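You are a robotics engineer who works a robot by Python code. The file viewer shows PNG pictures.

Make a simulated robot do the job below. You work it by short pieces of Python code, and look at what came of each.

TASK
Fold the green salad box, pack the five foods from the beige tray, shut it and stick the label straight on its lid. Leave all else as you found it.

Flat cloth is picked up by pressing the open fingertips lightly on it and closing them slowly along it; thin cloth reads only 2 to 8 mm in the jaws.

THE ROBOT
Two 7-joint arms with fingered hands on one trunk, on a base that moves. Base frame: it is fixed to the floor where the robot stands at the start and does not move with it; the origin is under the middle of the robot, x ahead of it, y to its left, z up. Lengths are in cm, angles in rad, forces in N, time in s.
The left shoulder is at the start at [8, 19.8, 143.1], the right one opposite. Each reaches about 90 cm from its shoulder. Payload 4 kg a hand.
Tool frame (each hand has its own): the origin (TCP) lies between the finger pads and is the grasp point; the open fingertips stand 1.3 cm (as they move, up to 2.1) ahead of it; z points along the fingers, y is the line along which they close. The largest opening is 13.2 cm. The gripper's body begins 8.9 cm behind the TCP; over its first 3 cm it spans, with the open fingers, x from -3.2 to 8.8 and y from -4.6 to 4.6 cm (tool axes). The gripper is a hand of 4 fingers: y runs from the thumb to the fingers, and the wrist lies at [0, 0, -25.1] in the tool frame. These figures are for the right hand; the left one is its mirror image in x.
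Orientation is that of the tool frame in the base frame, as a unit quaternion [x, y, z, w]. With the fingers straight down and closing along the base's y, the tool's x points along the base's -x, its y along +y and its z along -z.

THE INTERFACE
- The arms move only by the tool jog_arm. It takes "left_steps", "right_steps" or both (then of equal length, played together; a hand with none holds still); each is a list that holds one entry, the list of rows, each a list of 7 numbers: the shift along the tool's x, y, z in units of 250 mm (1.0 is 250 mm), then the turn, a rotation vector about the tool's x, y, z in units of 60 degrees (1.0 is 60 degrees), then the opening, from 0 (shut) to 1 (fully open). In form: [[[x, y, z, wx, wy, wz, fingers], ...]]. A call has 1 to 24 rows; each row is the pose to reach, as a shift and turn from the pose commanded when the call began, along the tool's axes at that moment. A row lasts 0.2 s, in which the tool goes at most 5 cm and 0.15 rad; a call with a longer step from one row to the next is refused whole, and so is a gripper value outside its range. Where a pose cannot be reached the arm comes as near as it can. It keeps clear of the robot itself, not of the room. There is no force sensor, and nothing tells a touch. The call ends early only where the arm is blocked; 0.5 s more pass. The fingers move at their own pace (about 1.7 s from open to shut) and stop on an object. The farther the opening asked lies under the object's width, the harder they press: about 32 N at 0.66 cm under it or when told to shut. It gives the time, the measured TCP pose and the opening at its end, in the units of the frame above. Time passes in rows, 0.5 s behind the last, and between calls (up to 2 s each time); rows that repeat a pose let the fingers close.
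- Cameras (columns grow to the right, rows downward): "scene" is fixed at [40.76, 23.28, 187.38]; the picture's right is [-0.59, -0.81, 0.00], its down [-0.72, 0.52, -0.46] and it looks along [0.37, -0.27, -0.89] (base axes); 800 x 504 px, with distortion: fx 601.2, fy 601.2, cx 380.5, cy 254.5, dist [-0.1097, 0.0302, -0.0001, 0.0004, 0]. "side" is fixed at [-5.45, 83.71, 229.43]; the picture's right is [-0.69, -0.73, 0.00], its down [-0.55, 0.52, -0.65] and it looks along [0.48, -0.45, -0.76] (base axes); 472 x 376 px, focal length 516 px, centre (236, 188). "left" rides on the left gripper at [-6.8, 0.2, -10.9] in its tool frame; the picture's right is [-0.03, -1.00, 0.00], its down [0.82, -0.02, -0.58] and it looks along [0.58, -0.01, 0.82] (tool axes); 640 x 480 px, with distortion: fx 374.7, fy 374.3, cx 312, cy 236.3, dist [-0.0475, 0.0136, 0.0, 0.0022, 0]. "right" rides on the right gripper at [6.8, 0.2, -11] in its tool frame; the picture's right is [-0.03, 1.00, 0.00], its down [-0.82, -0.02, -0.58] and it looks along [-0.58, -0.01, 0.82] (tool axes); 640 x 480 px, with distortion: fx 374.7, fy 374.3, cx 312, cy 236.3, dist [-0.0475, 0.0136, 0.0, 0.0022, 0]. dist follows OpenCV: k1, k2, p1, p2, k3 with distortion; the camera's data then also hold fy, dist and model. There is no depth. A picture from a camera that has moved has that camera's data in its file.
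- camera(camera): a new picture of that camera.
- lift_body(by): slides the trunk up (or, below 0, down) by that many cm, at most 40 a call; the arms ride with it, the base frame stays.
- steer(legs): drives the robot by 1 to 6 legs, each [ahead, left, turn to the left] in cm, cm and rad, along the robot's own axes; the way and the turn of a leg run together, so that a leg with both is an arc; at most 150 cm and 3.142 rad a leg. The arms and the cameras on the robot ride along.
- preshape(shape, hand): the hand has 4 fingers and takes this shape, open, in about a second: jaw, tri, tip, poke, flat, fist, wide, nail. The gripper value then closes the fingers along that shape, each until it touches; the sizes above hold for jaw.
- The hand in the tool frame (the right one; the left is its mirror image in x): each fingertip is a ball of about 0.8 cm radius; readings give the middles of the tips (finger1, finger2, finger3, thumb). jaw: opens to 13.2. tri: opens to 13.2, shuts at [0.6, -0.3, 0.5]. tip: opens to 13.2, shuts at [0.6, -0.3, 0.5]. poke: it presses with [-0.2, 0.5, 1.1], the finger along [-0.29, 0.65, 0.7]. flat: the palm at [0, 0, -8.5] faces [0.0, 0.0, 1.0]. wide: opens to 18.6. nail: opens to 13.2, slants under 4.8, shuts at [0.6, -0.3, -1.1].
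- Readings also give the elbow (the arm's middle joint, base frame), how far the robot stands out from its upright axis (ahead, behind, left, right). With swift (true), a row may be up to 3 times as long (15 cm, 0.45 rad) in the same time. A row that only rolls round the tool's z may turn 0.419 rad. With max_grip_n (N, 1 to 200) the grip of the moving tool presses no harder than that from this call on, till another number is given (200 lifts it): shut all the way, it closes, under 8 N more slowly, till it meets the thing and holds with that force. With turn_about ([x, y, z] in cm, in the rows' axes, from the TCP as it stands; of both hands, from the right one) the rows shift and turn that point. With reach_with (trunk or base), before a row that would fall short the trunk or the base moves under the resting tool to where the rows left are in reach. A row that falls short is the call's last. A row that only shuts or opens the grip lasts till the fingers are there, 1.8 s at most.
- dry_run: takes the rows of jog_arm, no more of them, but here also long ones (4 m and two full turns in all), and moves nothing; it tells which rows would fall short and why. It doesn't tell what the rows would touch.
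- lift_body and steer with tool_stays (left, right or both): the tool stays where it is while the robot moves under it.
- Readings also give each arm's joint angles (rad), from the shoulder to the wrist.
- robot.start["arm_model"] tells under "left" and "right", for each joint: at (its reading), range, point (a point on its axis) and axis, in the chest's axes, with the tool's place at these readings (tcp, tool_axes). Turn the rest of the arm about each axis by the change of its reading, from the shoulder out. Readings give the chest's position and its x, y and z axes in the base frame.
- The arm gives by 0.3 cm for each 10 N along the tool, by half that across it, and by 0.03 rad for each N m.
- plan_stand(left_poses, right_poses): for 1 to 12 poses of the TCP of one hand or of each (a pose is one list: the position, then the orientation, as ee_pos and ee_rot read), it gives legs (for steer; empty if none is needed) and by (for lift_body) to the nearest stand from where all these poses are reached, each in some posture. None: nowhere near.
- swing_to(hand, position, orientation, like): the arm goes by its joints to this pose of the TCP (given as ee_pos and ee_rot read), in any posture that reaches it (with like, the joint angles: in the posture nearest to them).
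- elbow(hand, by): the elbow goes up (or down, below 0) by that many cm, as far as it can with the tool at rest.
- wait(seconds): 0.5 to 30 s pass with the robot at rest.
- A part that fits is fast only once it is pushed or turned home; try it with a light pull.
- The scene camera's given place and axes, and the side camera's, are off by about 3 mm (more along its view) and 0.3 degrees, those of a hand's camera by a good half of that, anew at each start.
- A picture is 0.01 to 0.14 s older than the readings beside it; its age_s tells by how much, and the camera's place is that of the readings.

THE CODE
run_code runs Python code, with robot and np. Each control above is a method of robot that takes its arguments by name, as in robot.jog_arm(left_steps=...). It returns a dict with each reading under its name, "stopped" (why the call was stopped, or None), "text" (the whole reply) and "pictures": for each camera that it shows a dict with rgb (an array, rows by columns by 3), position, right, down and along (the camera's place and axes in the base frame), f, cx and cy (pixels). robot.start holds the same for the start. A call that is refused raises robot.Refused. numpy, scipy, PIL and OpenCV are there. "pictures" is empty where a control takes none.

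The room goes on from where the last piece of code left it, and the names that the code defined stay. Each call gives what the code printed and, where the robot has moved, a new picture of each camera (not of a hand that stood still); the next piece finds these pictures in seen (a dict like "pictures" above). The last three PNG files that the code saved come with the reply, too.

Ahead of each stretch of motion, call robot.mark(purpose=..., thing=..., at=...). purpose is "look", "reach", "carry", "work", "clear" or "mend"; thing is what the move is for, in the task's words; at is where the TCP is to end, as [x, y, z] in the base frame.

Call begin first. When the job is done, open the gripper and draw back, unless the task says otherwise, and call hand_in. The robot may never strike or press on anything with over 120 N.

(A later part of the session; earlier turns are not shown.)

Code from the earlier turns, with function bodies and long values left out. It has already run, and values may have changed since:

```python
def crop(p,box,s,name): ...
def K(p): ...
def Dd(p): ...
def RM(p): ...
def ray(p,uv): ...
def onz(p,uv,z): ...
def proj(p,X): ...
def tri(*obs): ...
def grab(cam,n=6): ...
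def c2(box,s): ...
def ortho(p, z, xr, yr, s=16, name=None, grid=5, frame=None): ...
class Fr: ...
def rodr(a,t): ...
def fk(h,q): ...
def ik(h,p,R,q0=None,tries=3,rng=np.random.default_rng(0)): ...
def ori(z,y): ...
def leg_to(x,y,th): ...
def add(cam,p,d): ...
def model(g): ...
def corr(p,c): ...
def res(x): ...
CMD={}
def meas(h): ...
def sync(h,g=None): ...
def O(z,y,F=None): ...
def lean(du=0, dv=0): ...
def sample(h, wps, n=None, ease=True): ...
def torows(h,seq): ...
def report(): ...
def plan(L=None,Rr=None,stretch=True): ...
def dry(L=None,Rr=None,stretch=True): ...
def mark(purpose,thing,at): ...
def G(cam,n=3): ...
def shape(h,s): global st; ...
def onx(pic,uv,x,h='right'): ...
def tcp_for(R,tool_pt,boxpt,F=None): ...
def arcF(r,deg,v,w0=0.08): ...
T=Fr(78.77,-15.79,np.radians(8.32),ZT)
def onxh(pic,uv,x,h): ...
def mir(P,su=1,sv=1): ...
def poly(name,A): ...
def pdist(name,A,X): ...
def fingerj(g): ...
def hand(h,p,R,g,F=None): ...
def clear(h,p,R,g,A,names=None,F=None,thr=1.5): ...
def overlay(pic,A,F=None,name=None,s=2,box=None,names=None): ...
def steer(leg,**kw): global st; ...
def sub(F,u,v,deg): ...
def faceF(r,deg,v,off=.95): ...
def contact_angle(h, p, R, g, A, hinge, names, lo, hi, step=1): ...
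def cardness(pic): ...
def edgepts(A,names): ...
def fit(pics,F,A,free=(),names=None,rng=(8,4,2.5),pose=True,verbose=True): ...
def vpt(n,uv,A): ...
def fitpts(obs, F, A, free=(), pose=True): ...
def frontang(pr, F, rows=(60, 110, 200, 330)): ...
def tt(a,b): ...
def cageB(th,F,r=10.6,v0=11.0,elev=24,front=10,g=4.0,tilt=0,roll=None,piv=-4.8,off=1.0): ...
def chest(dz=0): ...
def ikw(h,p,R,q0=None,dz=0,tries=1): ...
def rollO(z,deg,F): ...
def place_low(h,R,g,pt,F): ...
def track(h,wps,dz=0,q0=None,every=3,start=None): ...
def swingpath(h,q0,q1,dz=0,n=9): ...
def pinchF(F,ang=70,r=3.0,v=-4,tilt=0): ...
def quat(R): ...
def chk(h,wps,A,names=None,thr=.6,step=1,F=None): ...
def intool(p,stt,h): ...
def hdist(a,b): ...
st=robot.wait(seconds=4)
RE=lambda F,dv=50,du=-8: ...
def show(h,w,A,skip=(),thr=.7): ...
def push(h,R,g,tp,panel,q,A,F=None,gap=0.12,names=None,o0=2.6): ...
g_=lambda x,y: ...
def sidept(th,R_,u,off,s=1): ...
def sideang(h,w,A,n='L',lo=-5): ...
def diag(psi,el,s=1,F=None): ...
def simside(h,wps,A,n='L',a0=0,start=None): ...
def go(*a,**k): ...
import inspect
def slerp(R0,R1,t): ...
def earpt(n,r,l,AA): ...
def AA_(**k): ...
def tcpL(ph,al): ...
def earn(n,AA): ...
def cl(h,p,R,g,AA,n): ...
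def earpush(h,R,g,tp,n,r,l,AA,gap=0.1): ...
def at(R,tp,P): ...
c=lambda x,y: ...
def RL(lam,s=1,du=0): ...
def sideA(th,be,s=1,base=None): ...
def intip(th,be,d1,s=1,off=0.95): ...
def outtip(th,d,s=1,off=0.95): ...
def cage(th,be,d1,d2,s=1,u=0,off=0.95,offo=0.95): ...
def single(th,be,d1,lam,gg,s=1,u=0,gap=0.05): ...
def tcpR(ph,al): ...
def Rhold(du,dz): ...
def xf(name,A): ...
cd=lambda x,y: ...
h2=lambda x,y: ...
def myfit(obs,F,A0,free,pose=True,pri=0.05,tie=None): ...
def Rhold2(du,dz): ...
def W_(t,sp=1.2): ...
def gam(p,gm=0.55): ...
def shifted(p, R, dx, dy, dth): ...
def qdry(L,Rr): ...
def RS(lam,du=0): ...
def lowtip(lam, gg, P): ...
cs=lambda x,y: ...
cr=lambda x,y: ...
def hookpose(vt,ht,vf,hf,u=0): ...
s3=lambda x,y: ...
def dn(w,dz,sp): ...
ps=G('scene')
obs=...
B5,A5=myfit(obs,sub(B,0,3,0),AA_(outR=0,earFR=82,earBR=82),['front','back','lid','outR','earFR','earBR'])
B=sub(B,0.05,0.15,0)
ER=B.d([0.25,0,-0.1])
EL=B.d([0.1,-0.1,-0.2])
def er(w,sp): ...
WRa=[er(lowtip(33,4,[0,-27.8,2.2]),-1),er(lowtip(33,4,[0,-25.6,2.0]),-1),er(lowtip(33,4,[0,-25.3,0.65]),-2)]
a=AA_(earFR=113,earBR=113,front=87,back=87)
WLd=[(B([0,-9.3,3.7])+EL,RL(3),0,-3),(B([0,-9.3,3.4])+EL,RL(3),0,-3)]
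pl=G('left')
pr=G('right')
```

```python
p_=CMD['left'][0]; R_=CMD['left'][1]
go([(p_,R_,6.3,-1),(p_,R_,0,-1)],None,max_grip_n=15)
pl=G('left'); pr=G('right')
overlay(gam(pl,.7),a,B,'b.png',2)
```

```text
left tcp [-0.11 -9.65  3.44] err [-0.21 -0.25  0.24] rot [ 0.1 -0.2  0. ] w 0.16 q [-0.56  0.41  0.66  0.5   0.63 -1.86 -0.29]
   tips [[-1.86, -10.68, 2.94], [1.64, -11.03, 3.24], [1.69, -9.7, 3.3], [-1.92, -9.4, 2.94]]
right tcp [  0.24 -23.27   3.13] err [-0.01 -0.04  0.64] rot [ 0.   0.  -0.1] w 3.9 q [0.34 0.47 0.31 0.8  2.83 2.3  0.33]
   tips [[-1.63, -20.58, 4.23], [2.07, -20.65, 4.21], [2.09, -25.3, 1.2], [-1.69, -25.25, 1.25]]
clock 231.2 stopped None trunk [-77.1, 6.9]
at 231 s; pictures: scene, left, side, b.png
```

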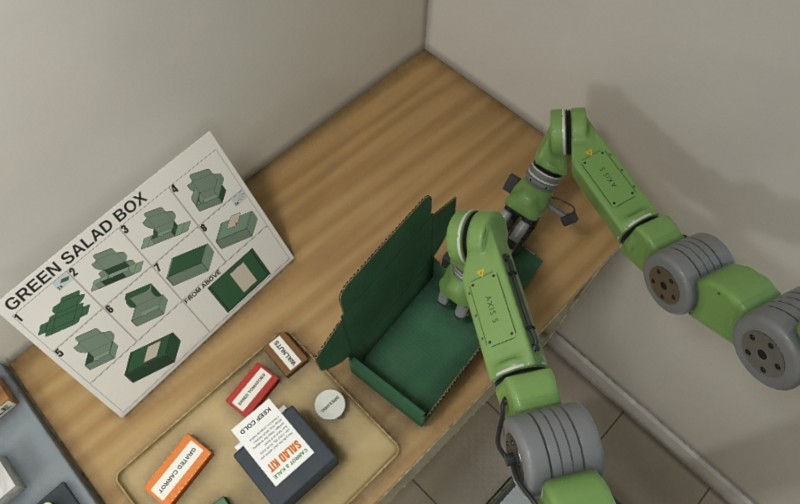

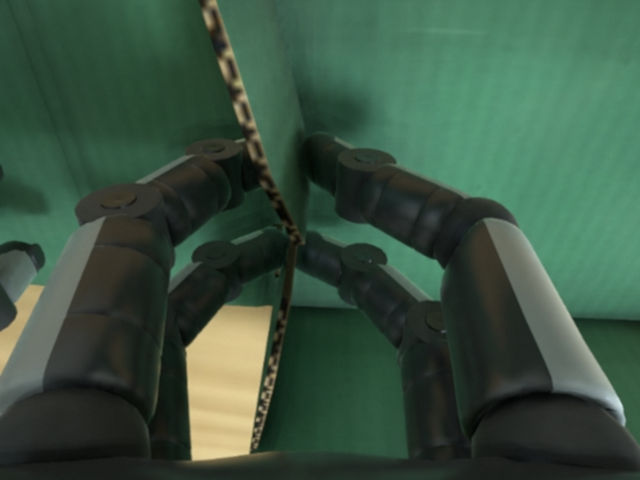

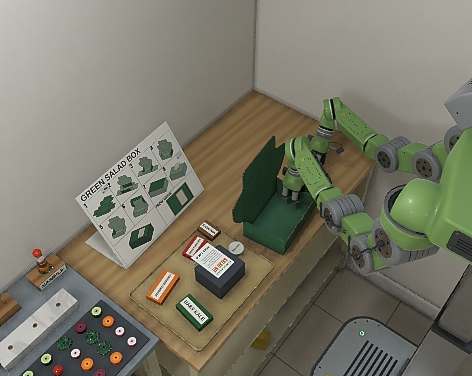

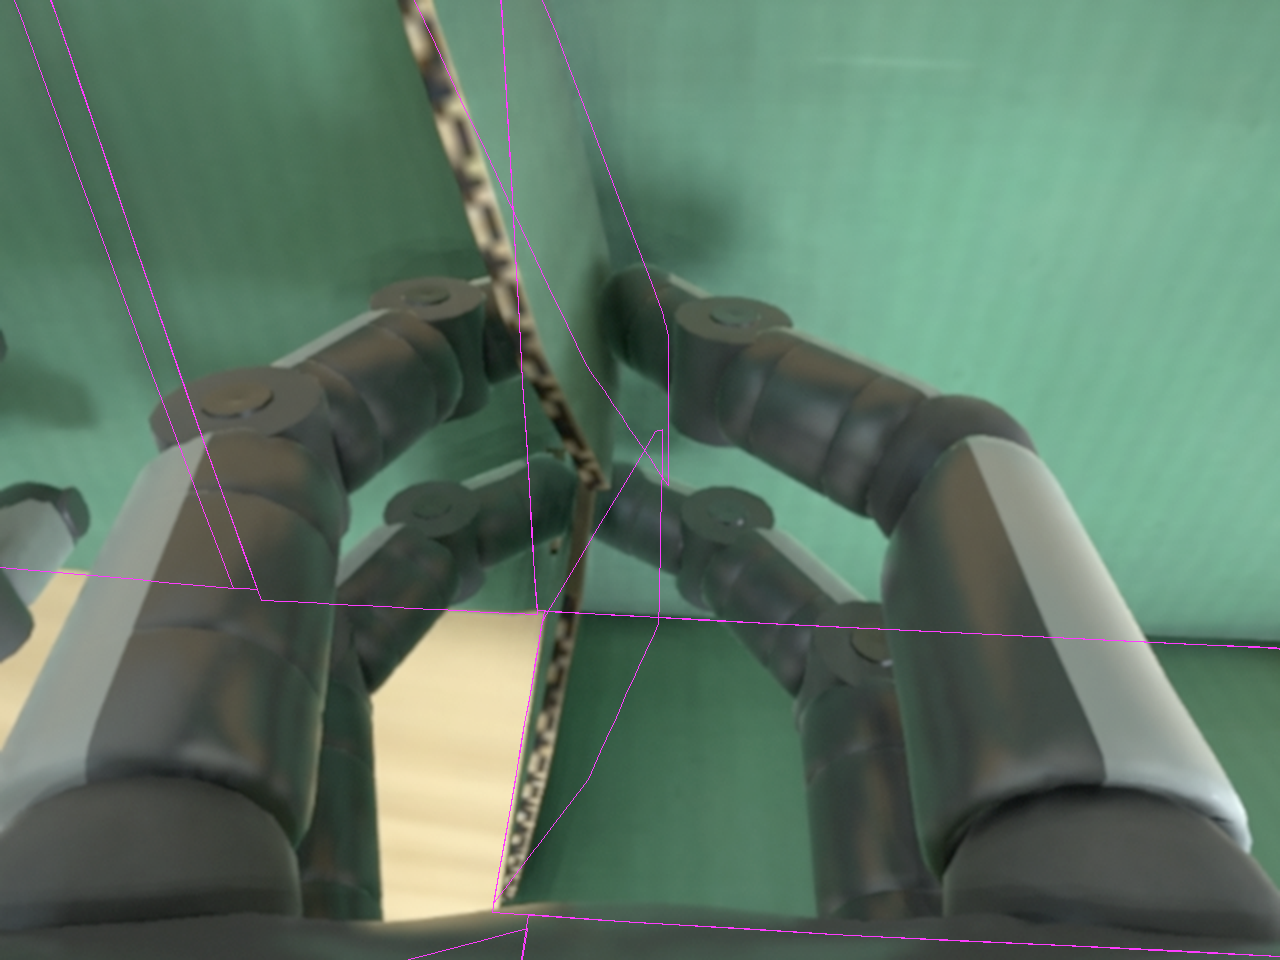

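```python
EL=B.d([0.2,0.1,-0.2])
p_=CMD['left'][0]; R_=CMD['left'][1]
mark('mend','right ears of the box',B([0,-9.1,2.05]))
go([(p_,R_,1.3,-1),(B([0,-9.05,2.1])+EL,RL(6),1.3,-3),(B([0,-9.05,2.1])+EL,RL(6),0,-1)],None,max_grip_n=15)
pl=G('left'); pr=G('right')
a=AA_(earFR=112,earBR=112,front=87,back=87)
overlay(gam(pl,.7),a,B,'b.png',2)
overlay(pr,a,B,'c.png',1)
```

```text
left tcp [-0.1  -9.11  2.09] err [-0.3  -0.16  0.19] rot [ 0.2 -0.3 -0.1] w 0.47 q [-0.54  0.36  0.67  0.54  0.65 -1.81 -0.35]
   tips [[-1.95, -10.48, 1.87], [1.71, -10.57, 1.94], [1.64, -9.18, 1.94], [-1.98, -9.01, 1.77]]
right tcp [  0.23 -23.4    3.15] err [-0.02 -0.18  0.66] rot [ 0.  -0.1 -0.2] w 4.05 q [0.35 0.46 0.31 0.81 2.83 2.3  0.33]
   tips [[-1.63, -20.71, 4.25], [2.07, -20.78, 4.24], [2.04, -25.59, 1.16], [-1.58, -25.37, 1.23]]
clock 234.7 stopped None trunk [-77.1, 6.9]
at 235 s; pictures: scene, left, side, b.png, c.png
```

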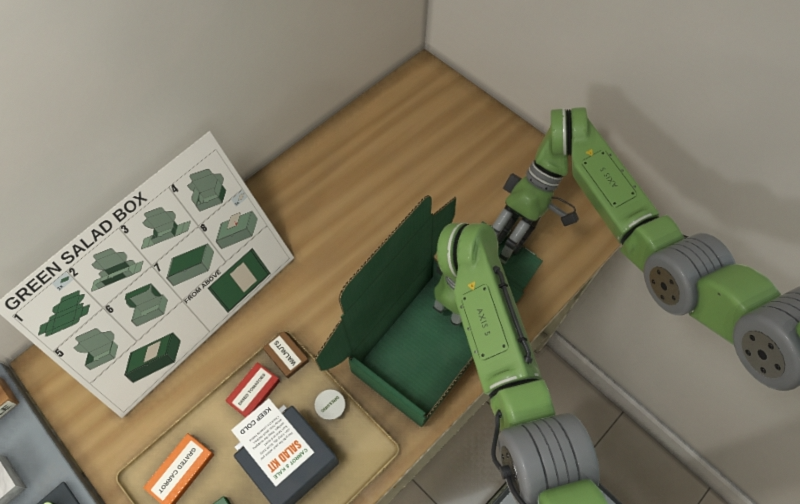

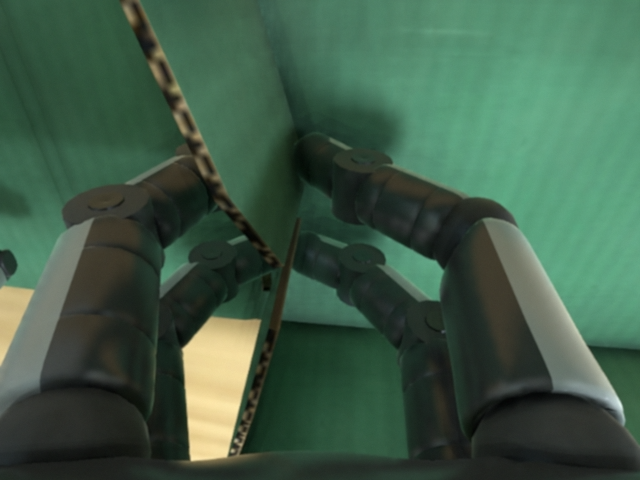

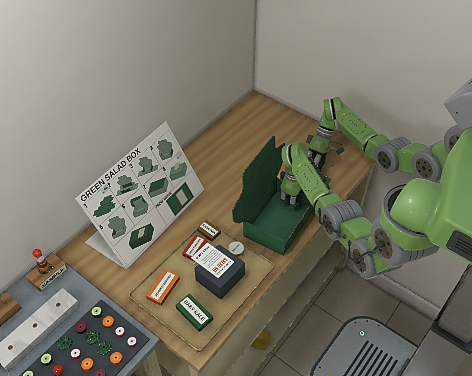

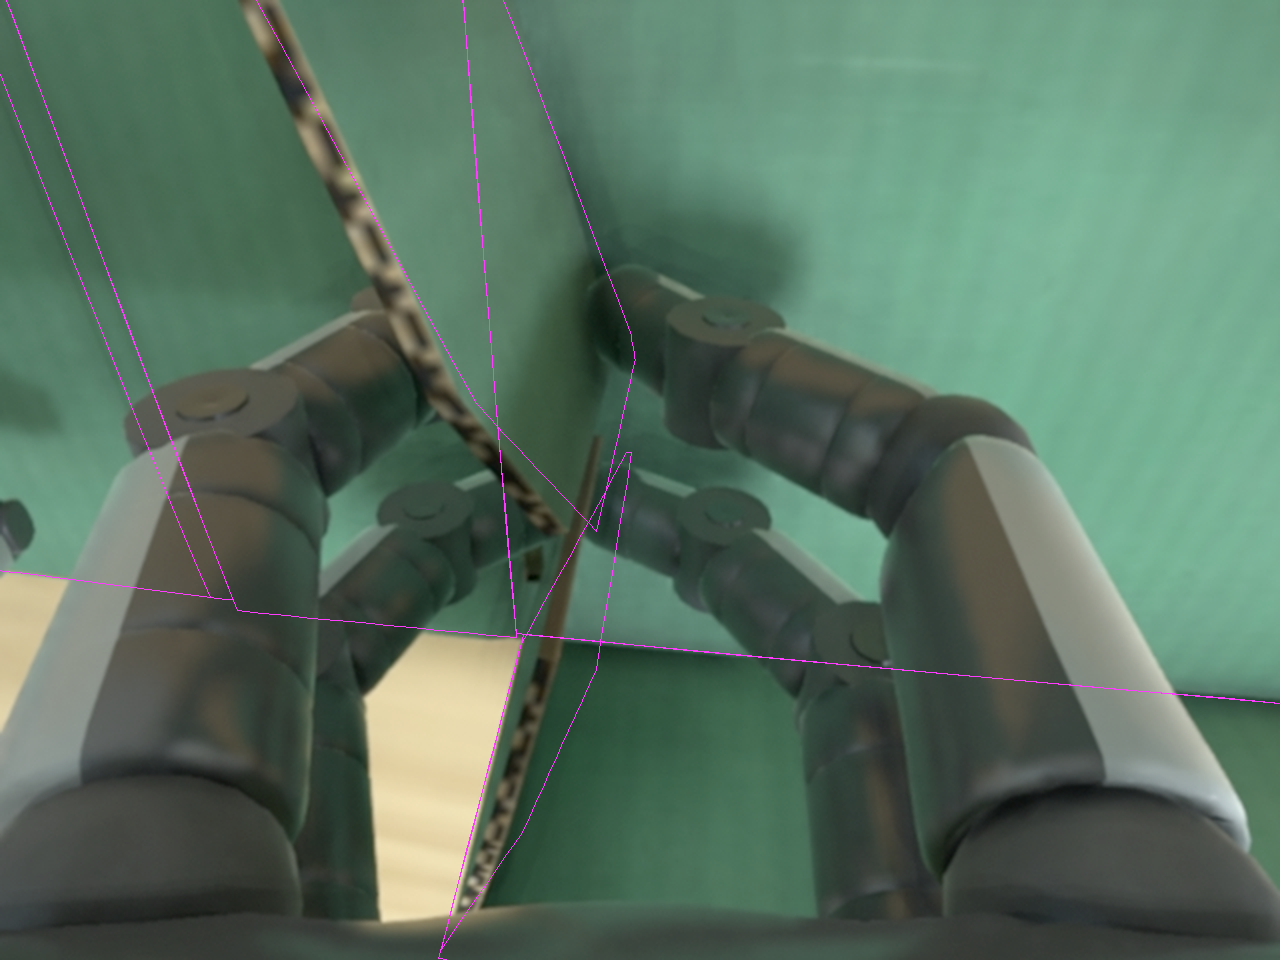

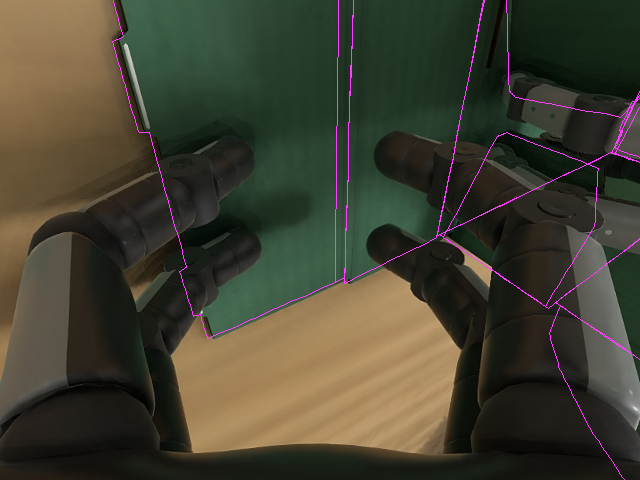

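```python
pL0=CMD['left'][0].copy(); RL0=CMD['left'][1].copy()
WRa=[er(lowtip(33,4,[0,-25.6,2.0]),-2),er(lowtip(33,4,[0,-29.7,1.9]),-2),er(lowtip(33,4,[0,-29.5,1.45]),-3),er(lowtip(33,4,[0,-25.3,1.4]),-3)]
WLa=[(pL0,RL0,0,-4),(pL0+B.d([0,0.35,2.5]),RL(12),0,-3),(pL0+B.d([0,0.35,2.5]),RL(12),0,-3)]
mark('mend','right side panel of the box',WRa[-1][0])
go(WLa,WRa,stretch=False)
ps=G('scene'); pl=G('left'); pr=G('right')
a=AA_(earFR=108,earBR=108,front=87,back=87,roll=-6.5,rpiv=12.1)
overlay(ps,a,B,'a.png',3,(300,140,600,440))
overlay(pr,a,B,'c.png',1)
```

```text
left tcp [ 0.15 -8.63  4.54] err [-0.05 -0.03  0.14] rot [ 0.4 -0.1 -0. ] w 0.45 q [-0.49  0.24  0.79  0.62  0.75 -1.86 -0.36]
   tips [[-1.69, -10.01, 4.46], [1.97, -10.09, 4.53], [1.89, -8.71, 4.4], [-1.73, -8.56, 4.22]]
right tcp [ -0.1  -23.37   3.44] err [-0.35 -0.15  0.2 ] rot [ 0.3  0.1 -0. ] w 3.94 q [0.35 0.45 0.33 0.82 2.81 2.33 0.32]
   tips [[-1.97, -20.69, 4.56], [1.73, -20.76, 4.53], [1.6, -25.41, 1.51], [-1.97, -25.38, 1.35]]
clock 237.1 stopped None trunk [-77.1, 6.9]
at 237 s; pictures: scene, left, side, a.png, c.png
```

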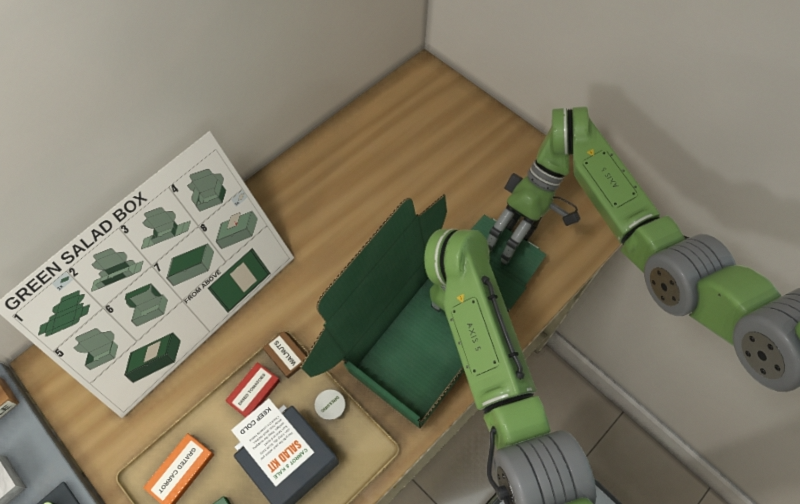

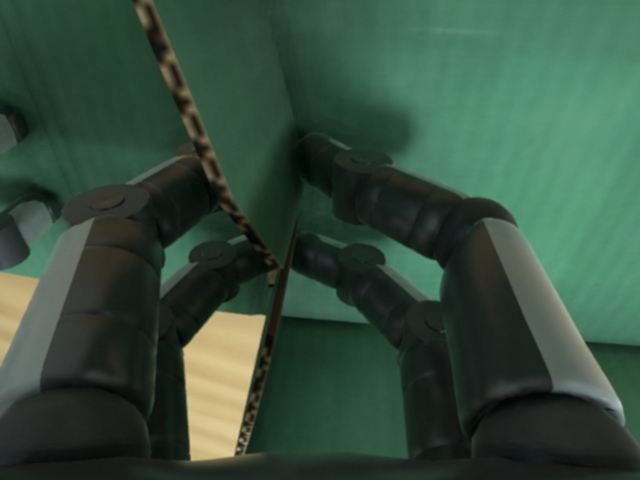

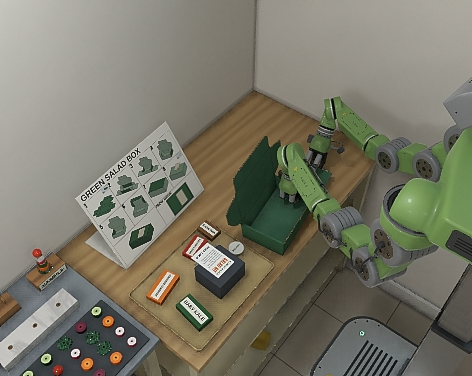

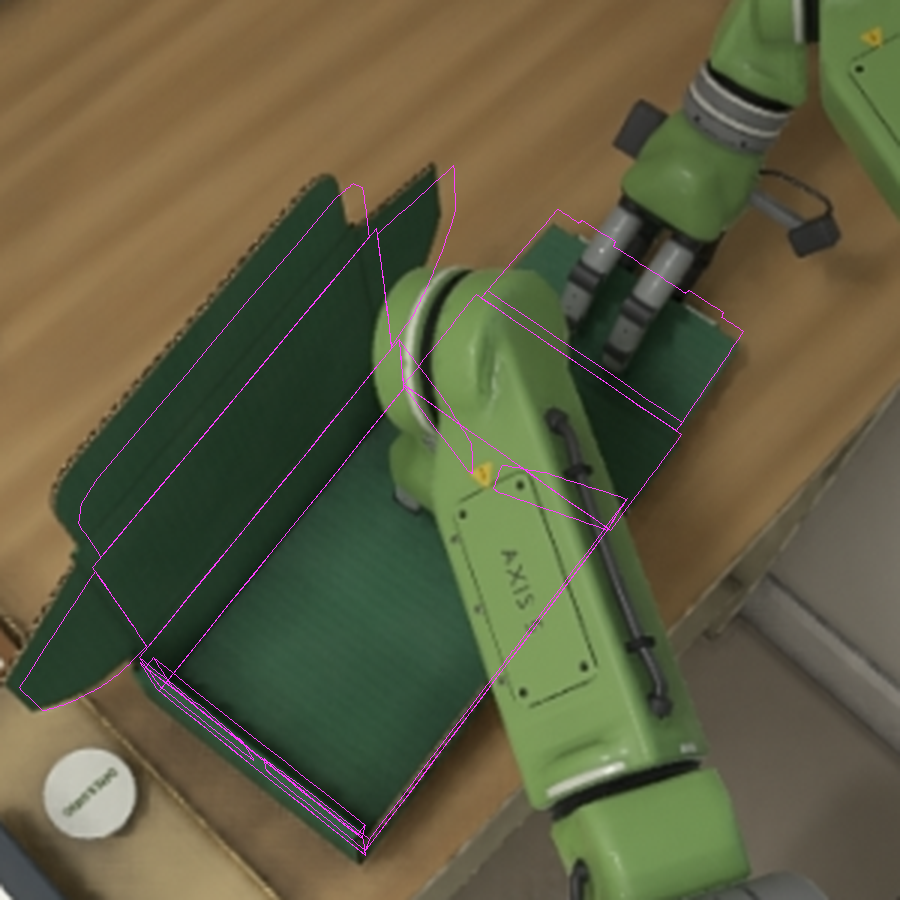

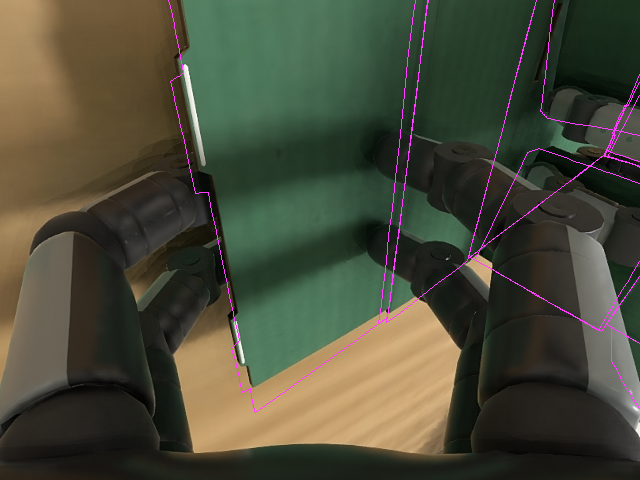

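```python
tipsL=np.array(st['left_fingertips']); pin=tipsL.mean(0); print(pin)
def Lpinch(lam,v,h,u=0.0):
    R=RL(lam); return (B(np.array([u,v,h])-(B.R.T@R)@pin*[1,1,1])+EL,R,0)
WLa=[Lpinch(22,-9.65,2.6)+(-3,),Lpinch(32,-9.75,1.05)+(-3,)]
mark('mend','green salad box',WLa[-1][0])
go(WLa,None)
ps=G('scene'); pd=G('side'); pl=G('left'); pr=G('right')
a=AA_(earFR=108,earBR=108,front=87,back=87,outR=12)
B3,A3=fit([ps,pd],B,a,free=('back','lid'))
overlay(ps,A3,B3,'a.png',3,(300,140,600,440))
overlay(pr,A3,B,'c.png',1)
overlay(gam(pl,.7),A3,B,'b.png',1)
```

```text
[-0.04   0.672  0.28 ]
left tcp [ 0.18 -9.09  1.57] err [-0.06 -0.16  0.84] rot [ 0.7 -0.7 -0.4] w 0.54 q [-0.36  0.11  0.71  0.75  0.96 -1.57 -0.7 ]
   tips [[-1.63, -10.46, 1.95], [1.93, -10.82, 2.1], [2.02, -9.25, 1.66], [-1.62, -9.32, 1.35]]
right tcp [ -0.1  -23.26   3.42] err [-0.35 -0.03  0.18] rot [0.4 0.1 0.1] w 4.08 q [0.35 0.45 0.32 0.81 2.82 2.32 0.32]
   tips [[-1.97, -20.58, 4.54], [1.73, -20.64, 4.52], [1.6, -25.29, 1.49], [-1.96, -25.39, 1.49]]
clock 238.8 stopped None trunk [-77.1, 6.9]
fit [-0.02  0.63  0.1  84.69  2.  ] n [323, 291] med 0.142
at 239 s; pictures: scene, left, side, a.png, c.png, b.png
```

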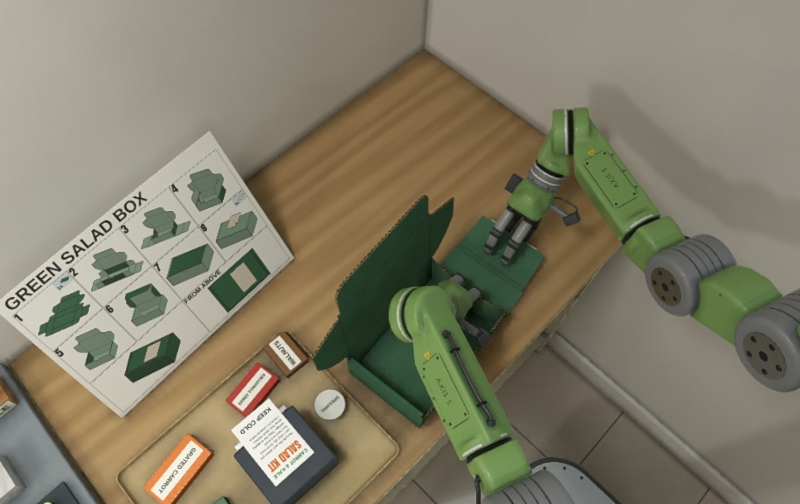

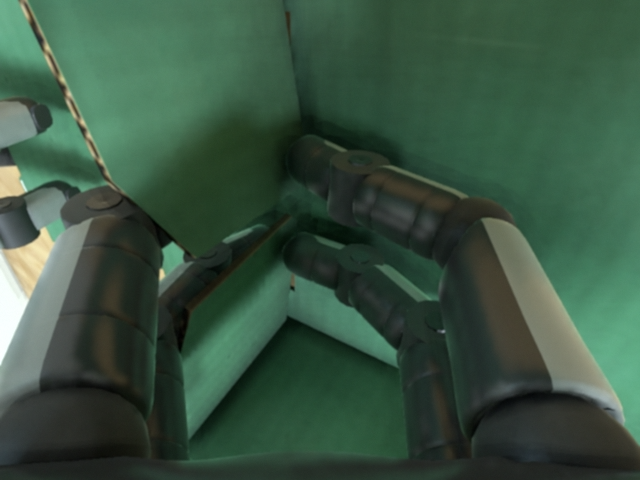

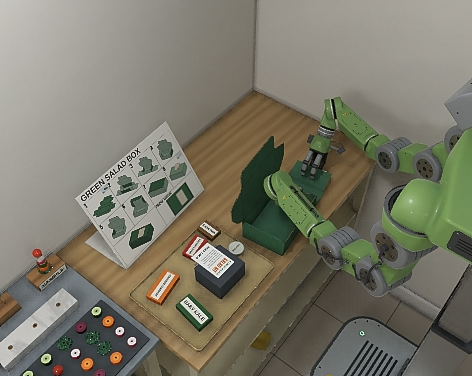

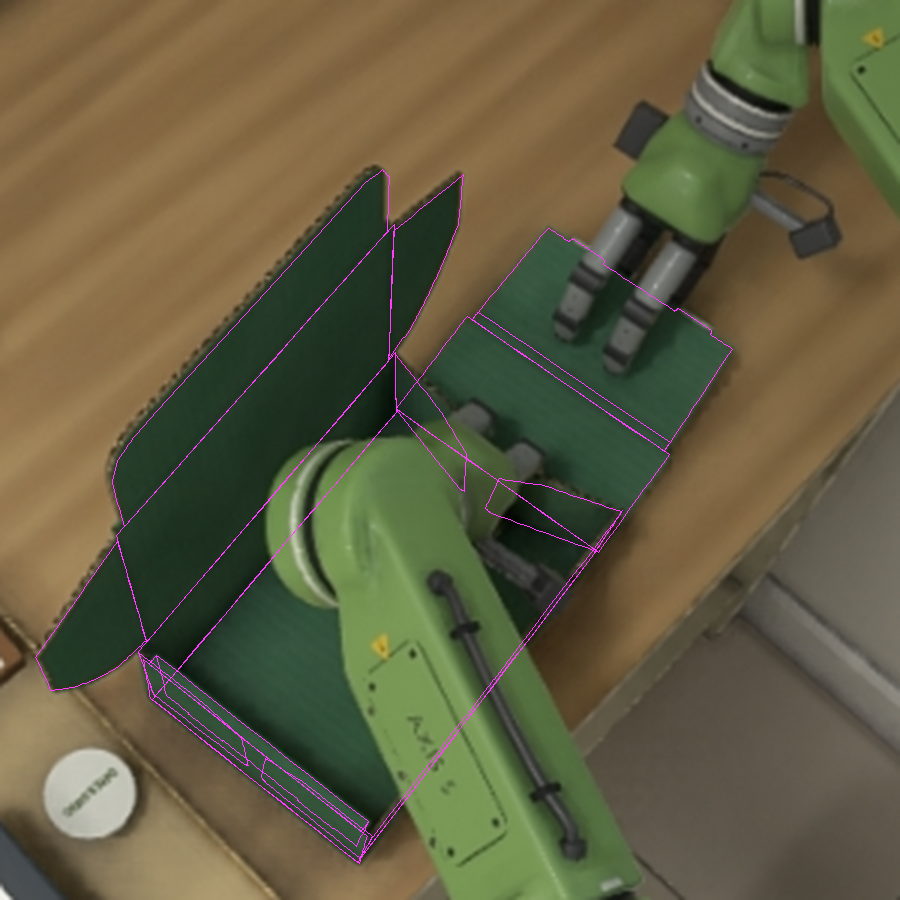

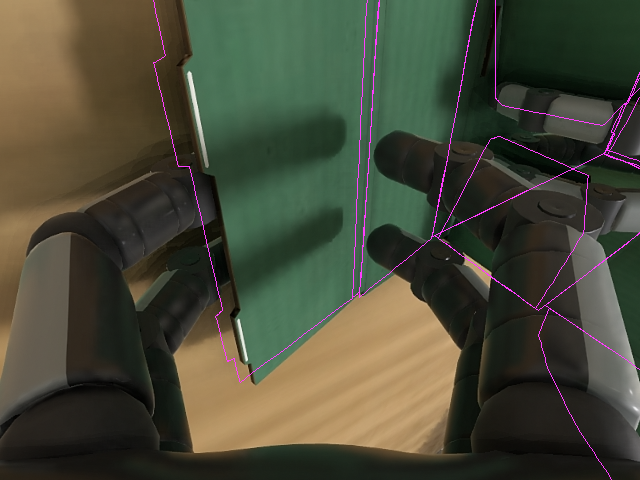

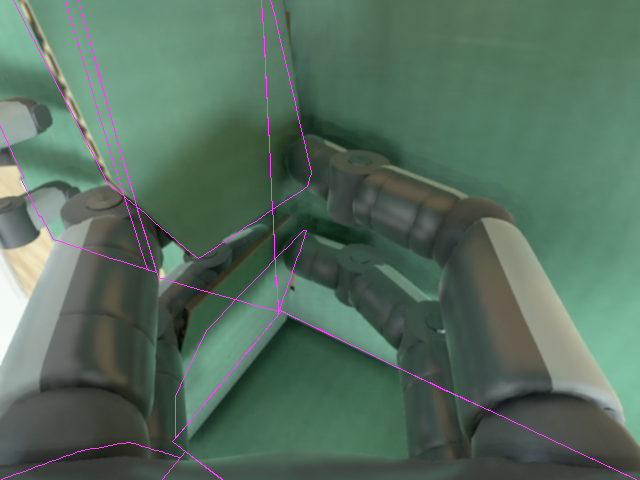

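```python
B=sub(B,0,0.55,0); A=AA_(earFR=101,earBR=98,front=87,back=86,lid=0.5,outR=12,topR=0,inR=0,roll=0)
def lowat(th,be,lam,gg,d1=5.4):
    P=intip(th,be,d1,-1,0.95)
    return lowtip(lam,gg,P)
pLc,RLc=CMD['left'][0],CMD['left'][1]
piv=np.array([0,-0.9,-0.3]); Pw=pLc+RLc@piv
Rn=RL(42); Ln=(Pw-Rn@piv+B.d([0,0.15,-0.1]),Rn,0)
WRs=[]
for th,be,lam,gg in [(25,3,35,4),(40,6,38,3.5),(55,9,40,3),(70,13,41,2.5),(80,20,42,2.5),(85,30,42,2.5)]:
    w=lowat(th,be,lam,gg); WRs.append(er(w,1.6))
    print(th,np.round(B.inv(w[0]),1),clear('right',*w,sideA(th,be,-1),thr=1.0))
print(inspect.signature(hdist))
print(qdry([Ln+(-5,)],WRs))
hl=hand('left',*Ln); hr=hand('right',*WRs[-1][:3]); print(type(hl), len(hl))
try: print(hdist(Ln,WRs[-1][:3]))
except Exception as e: print(e)
```

```text
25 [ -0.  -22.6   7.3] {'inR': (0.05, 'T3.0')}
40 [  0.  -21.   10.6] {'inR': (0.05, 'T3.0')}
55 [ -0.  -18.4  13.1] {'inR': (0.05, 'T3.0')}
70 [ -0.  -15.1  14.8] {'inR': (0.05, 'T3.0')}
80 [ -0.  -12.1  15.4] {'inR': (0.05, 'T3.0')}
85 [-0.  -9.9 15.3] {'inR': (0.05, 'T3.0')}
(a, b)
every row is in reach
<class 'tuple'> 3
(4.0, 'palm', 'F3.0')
at 239 s; pictures: scene, side
```

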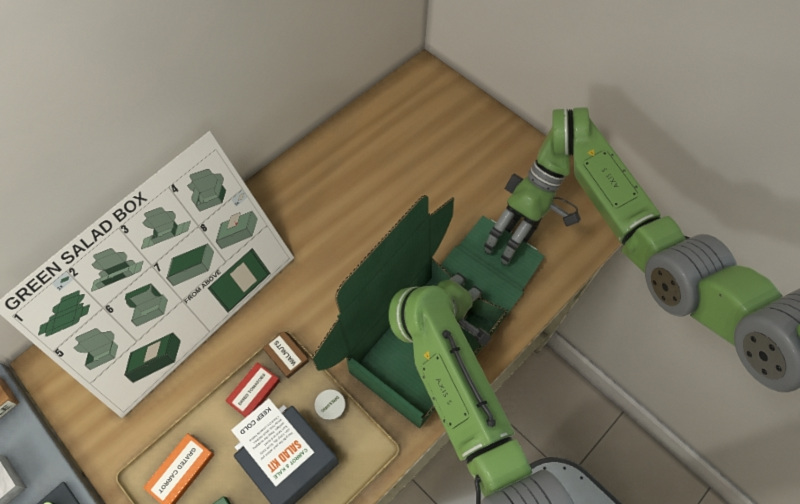

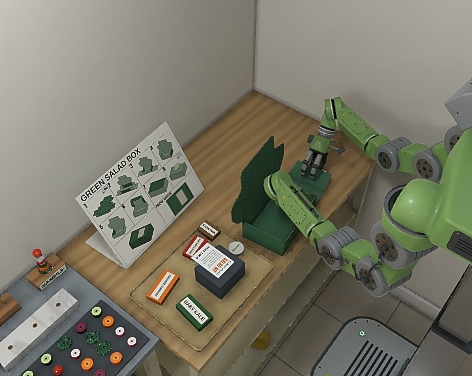

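```python
ER=B.d([0.3,0.05,-0.15])
WRs=[er(lowat(th,be,lam,4,5.5),1.7) for th,be,lam in [(25,3,35),(40,6,38),(55,9,40),(70,13,41),(80,20,42)]]
mark('work','right side wall of the box',WRs[-1][0])
go([Ln+(-5,)],WRs,stretch=False,max_grip_n=6)
ps=G('scene'); pd=G('side'); pl=G('left'); pr=G('right')
a=sideA(80,20,-1)
overlay(ps,a,B,'a.png',3,(300,140,600,440))
overlay(pr,a,B,'c.png',2)
overlay(gam(pl,.7),a,B,'b.png',1)
```

```text
left tcp [ 0.33 -9.37  1.57] err [ 0.09 -0.09  0.78] rot [ 4.4 -0.7  0.2] w 0.86 q [-0.31  0.08  0.69  0.78  1.06 -1.52 -0.8 ]
   tips [[-1.51, -10.97, 2.27], [2.07, -11.08, 2.39], [2.15, -9.37, 1.48], [-1.48, -9.32, 1.28]]
right tcp [  0.09 -11.54  16.  ] err [-0.21 -0.05  0.14] rot [-0.2 -0.1 -0.1] w 4.04 q [0.18 0.24 0.61 1.08 2.73 2.76 0.4 ]
   tips [[-1.78, -9.06, 17.49], [1.92, -9.12, 17.48], [1.79, -13.28, 13.8], [-1.83, -13.33, 13.78]]
clock 241.7 stopped None trunk [-77.1, 6.9]
at 242 s; pictures: scene, right, left, side, a.png, c.png, b.png
```

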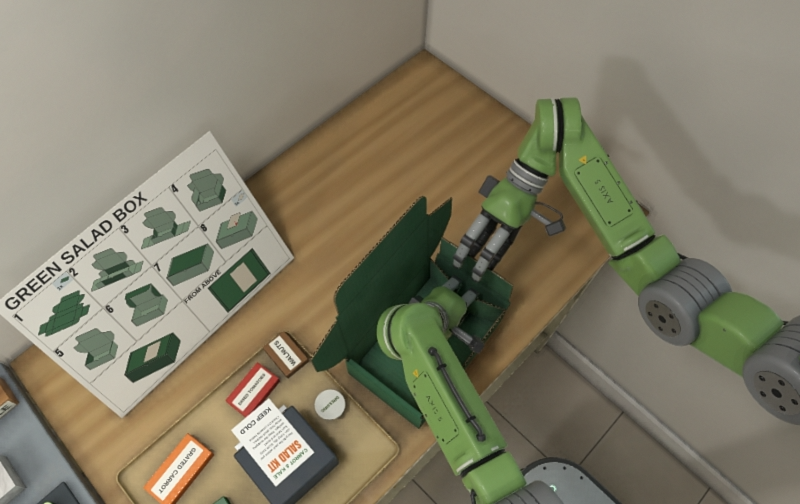

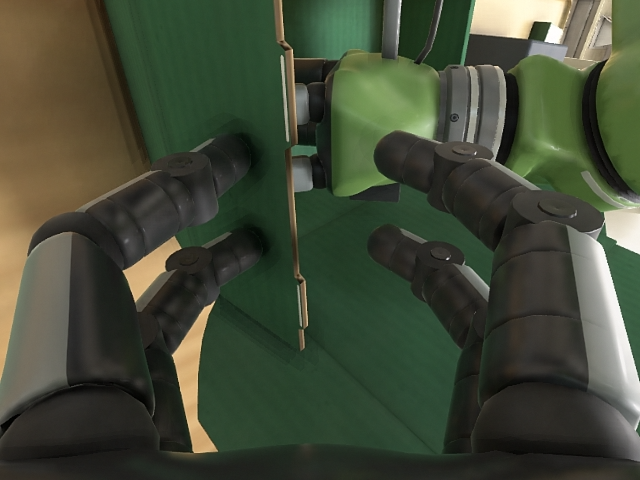

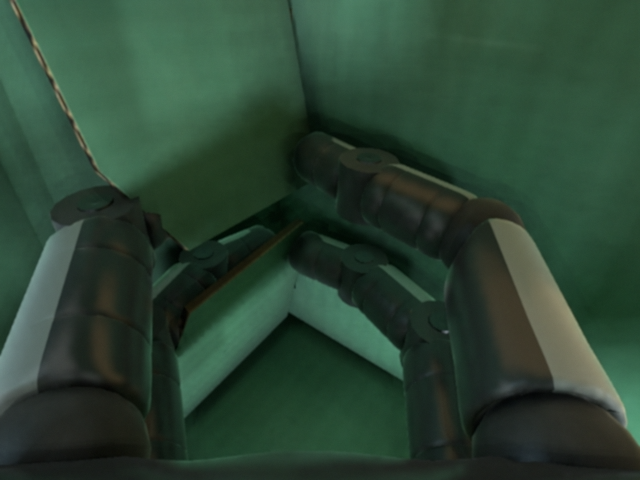

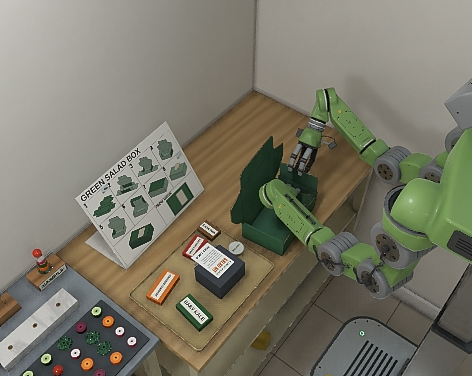

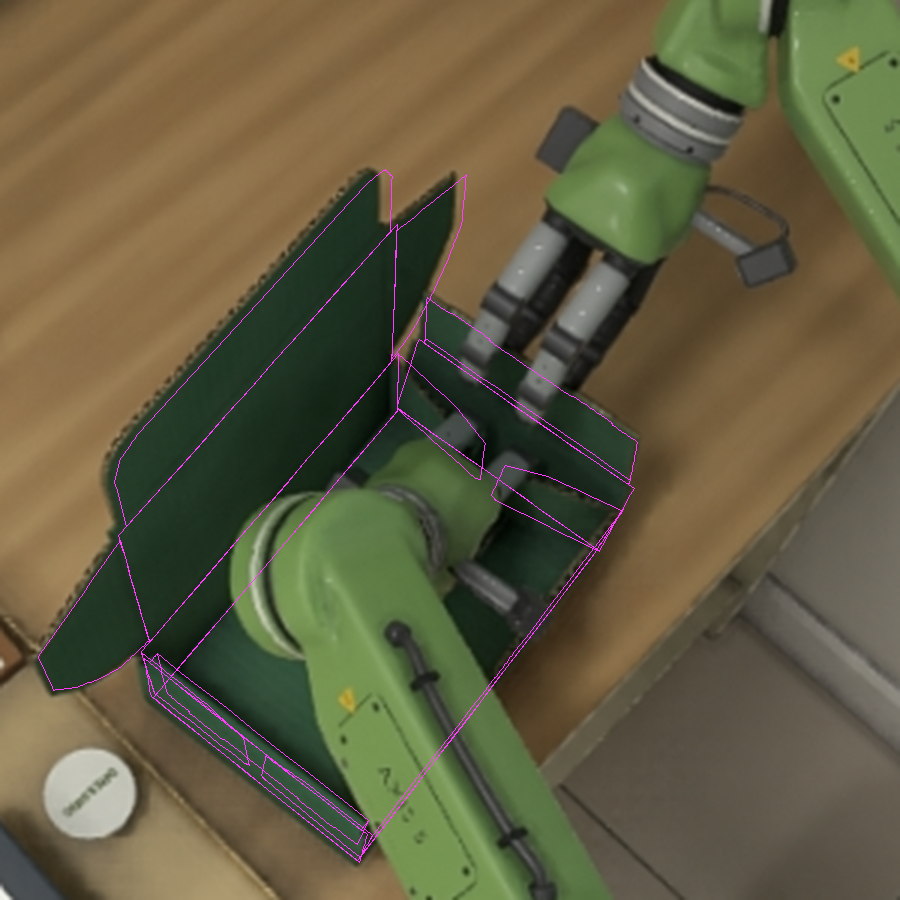

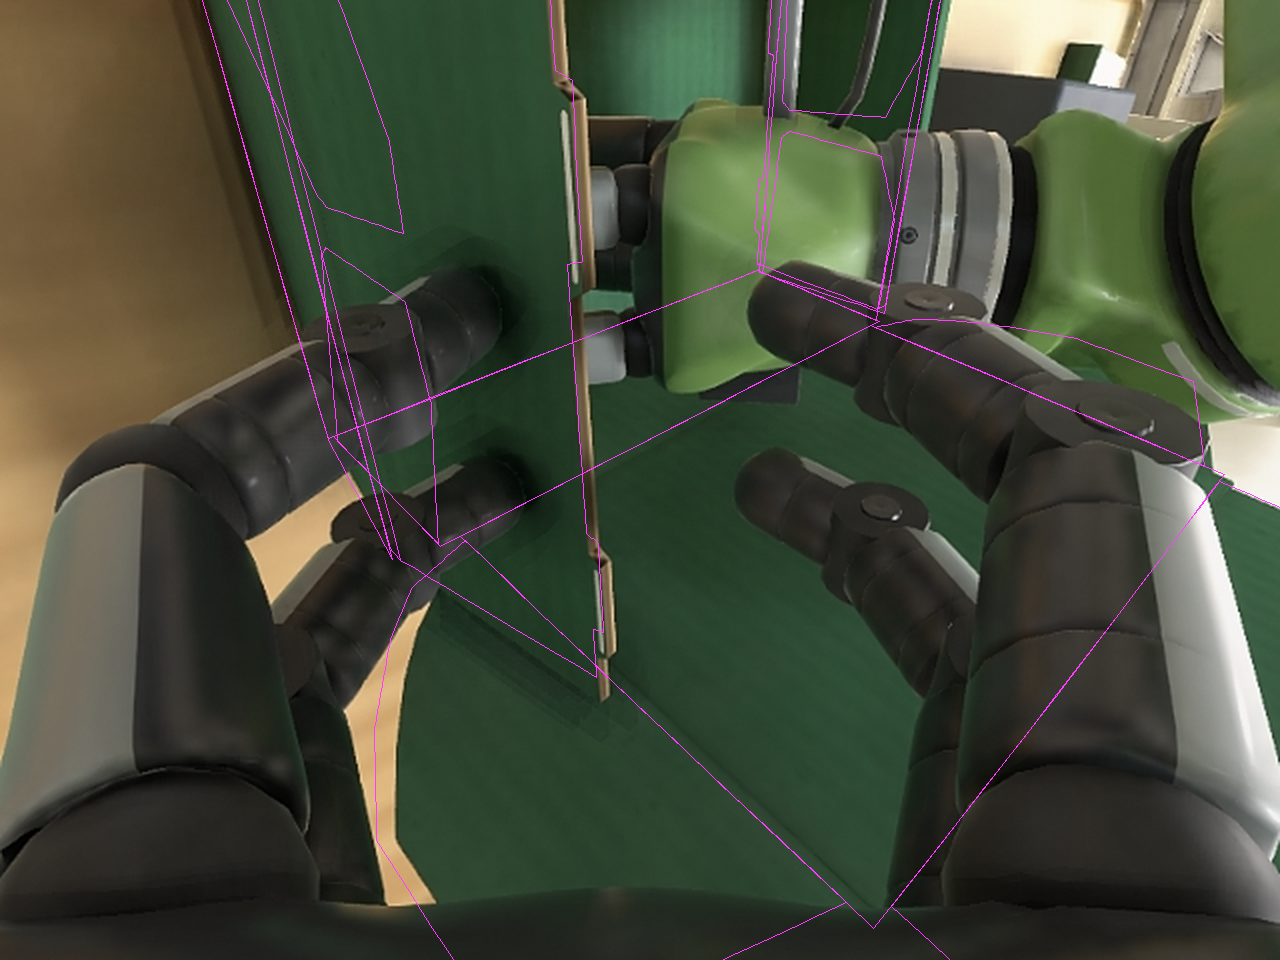

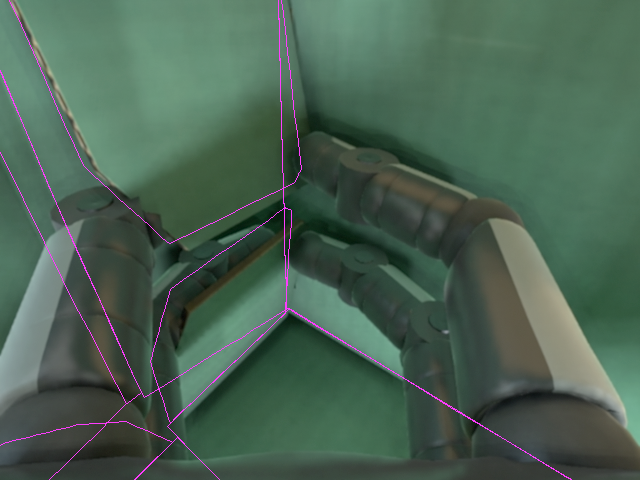

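```python
w=er(lowat(86,28,42,4,5.5),1.0)
mark('work','right side wall of the box',w[0])
WRs=[w]+[er(lowat(th,be,lam,4,5.5),2.6) for th,be,lam in [(70,15,41),(55,9,40),(40,4,39),(30,2,38)]]
go(None,WRs)
ps=G('scene'); pd=G('side'); pl=G('left'); pr=G('right')
a=sideA(37,2,-1)
overlay(ps,a,B,'a.png',3,(300,140,600,440))
overlay(pr,a,B,'c.png',2)
```

```text
left tcp [ 0.33 -9.39  1.53] err [ 0.09 -0.11  0.74] rot [ 4.1 -0.6  0.1] w 0.89 q [-0.3   0.08  0.69  0.78  1.06 -1.52 -0.8 ]
   tips [[-1.52, -10.98, 2.24], [2.06, -11.1, 2.36], [2.15, -9.39, 1.43], [-1.49, -9.34, 1.24]]
right tcp [  0.24 -22.36   8.4 ] err [-0.06 -0.04  0.11] rot [ 0.3 -0.3 -0.1] w 3.98 q [0.35 0.43 0.4  0.85 2.76 2.54 0.24]
   tips [[-1.64, -19.78, 9.73], [2.06, -19.85, 9.73], [1.94, -24.22, 6.31], [-1.53, -24.26, 6.25]]
clock 243.9 stopped None trunk [-77.1, 6.9]
at 244 s; pictures: scene, right, side, a.png, c.png
```

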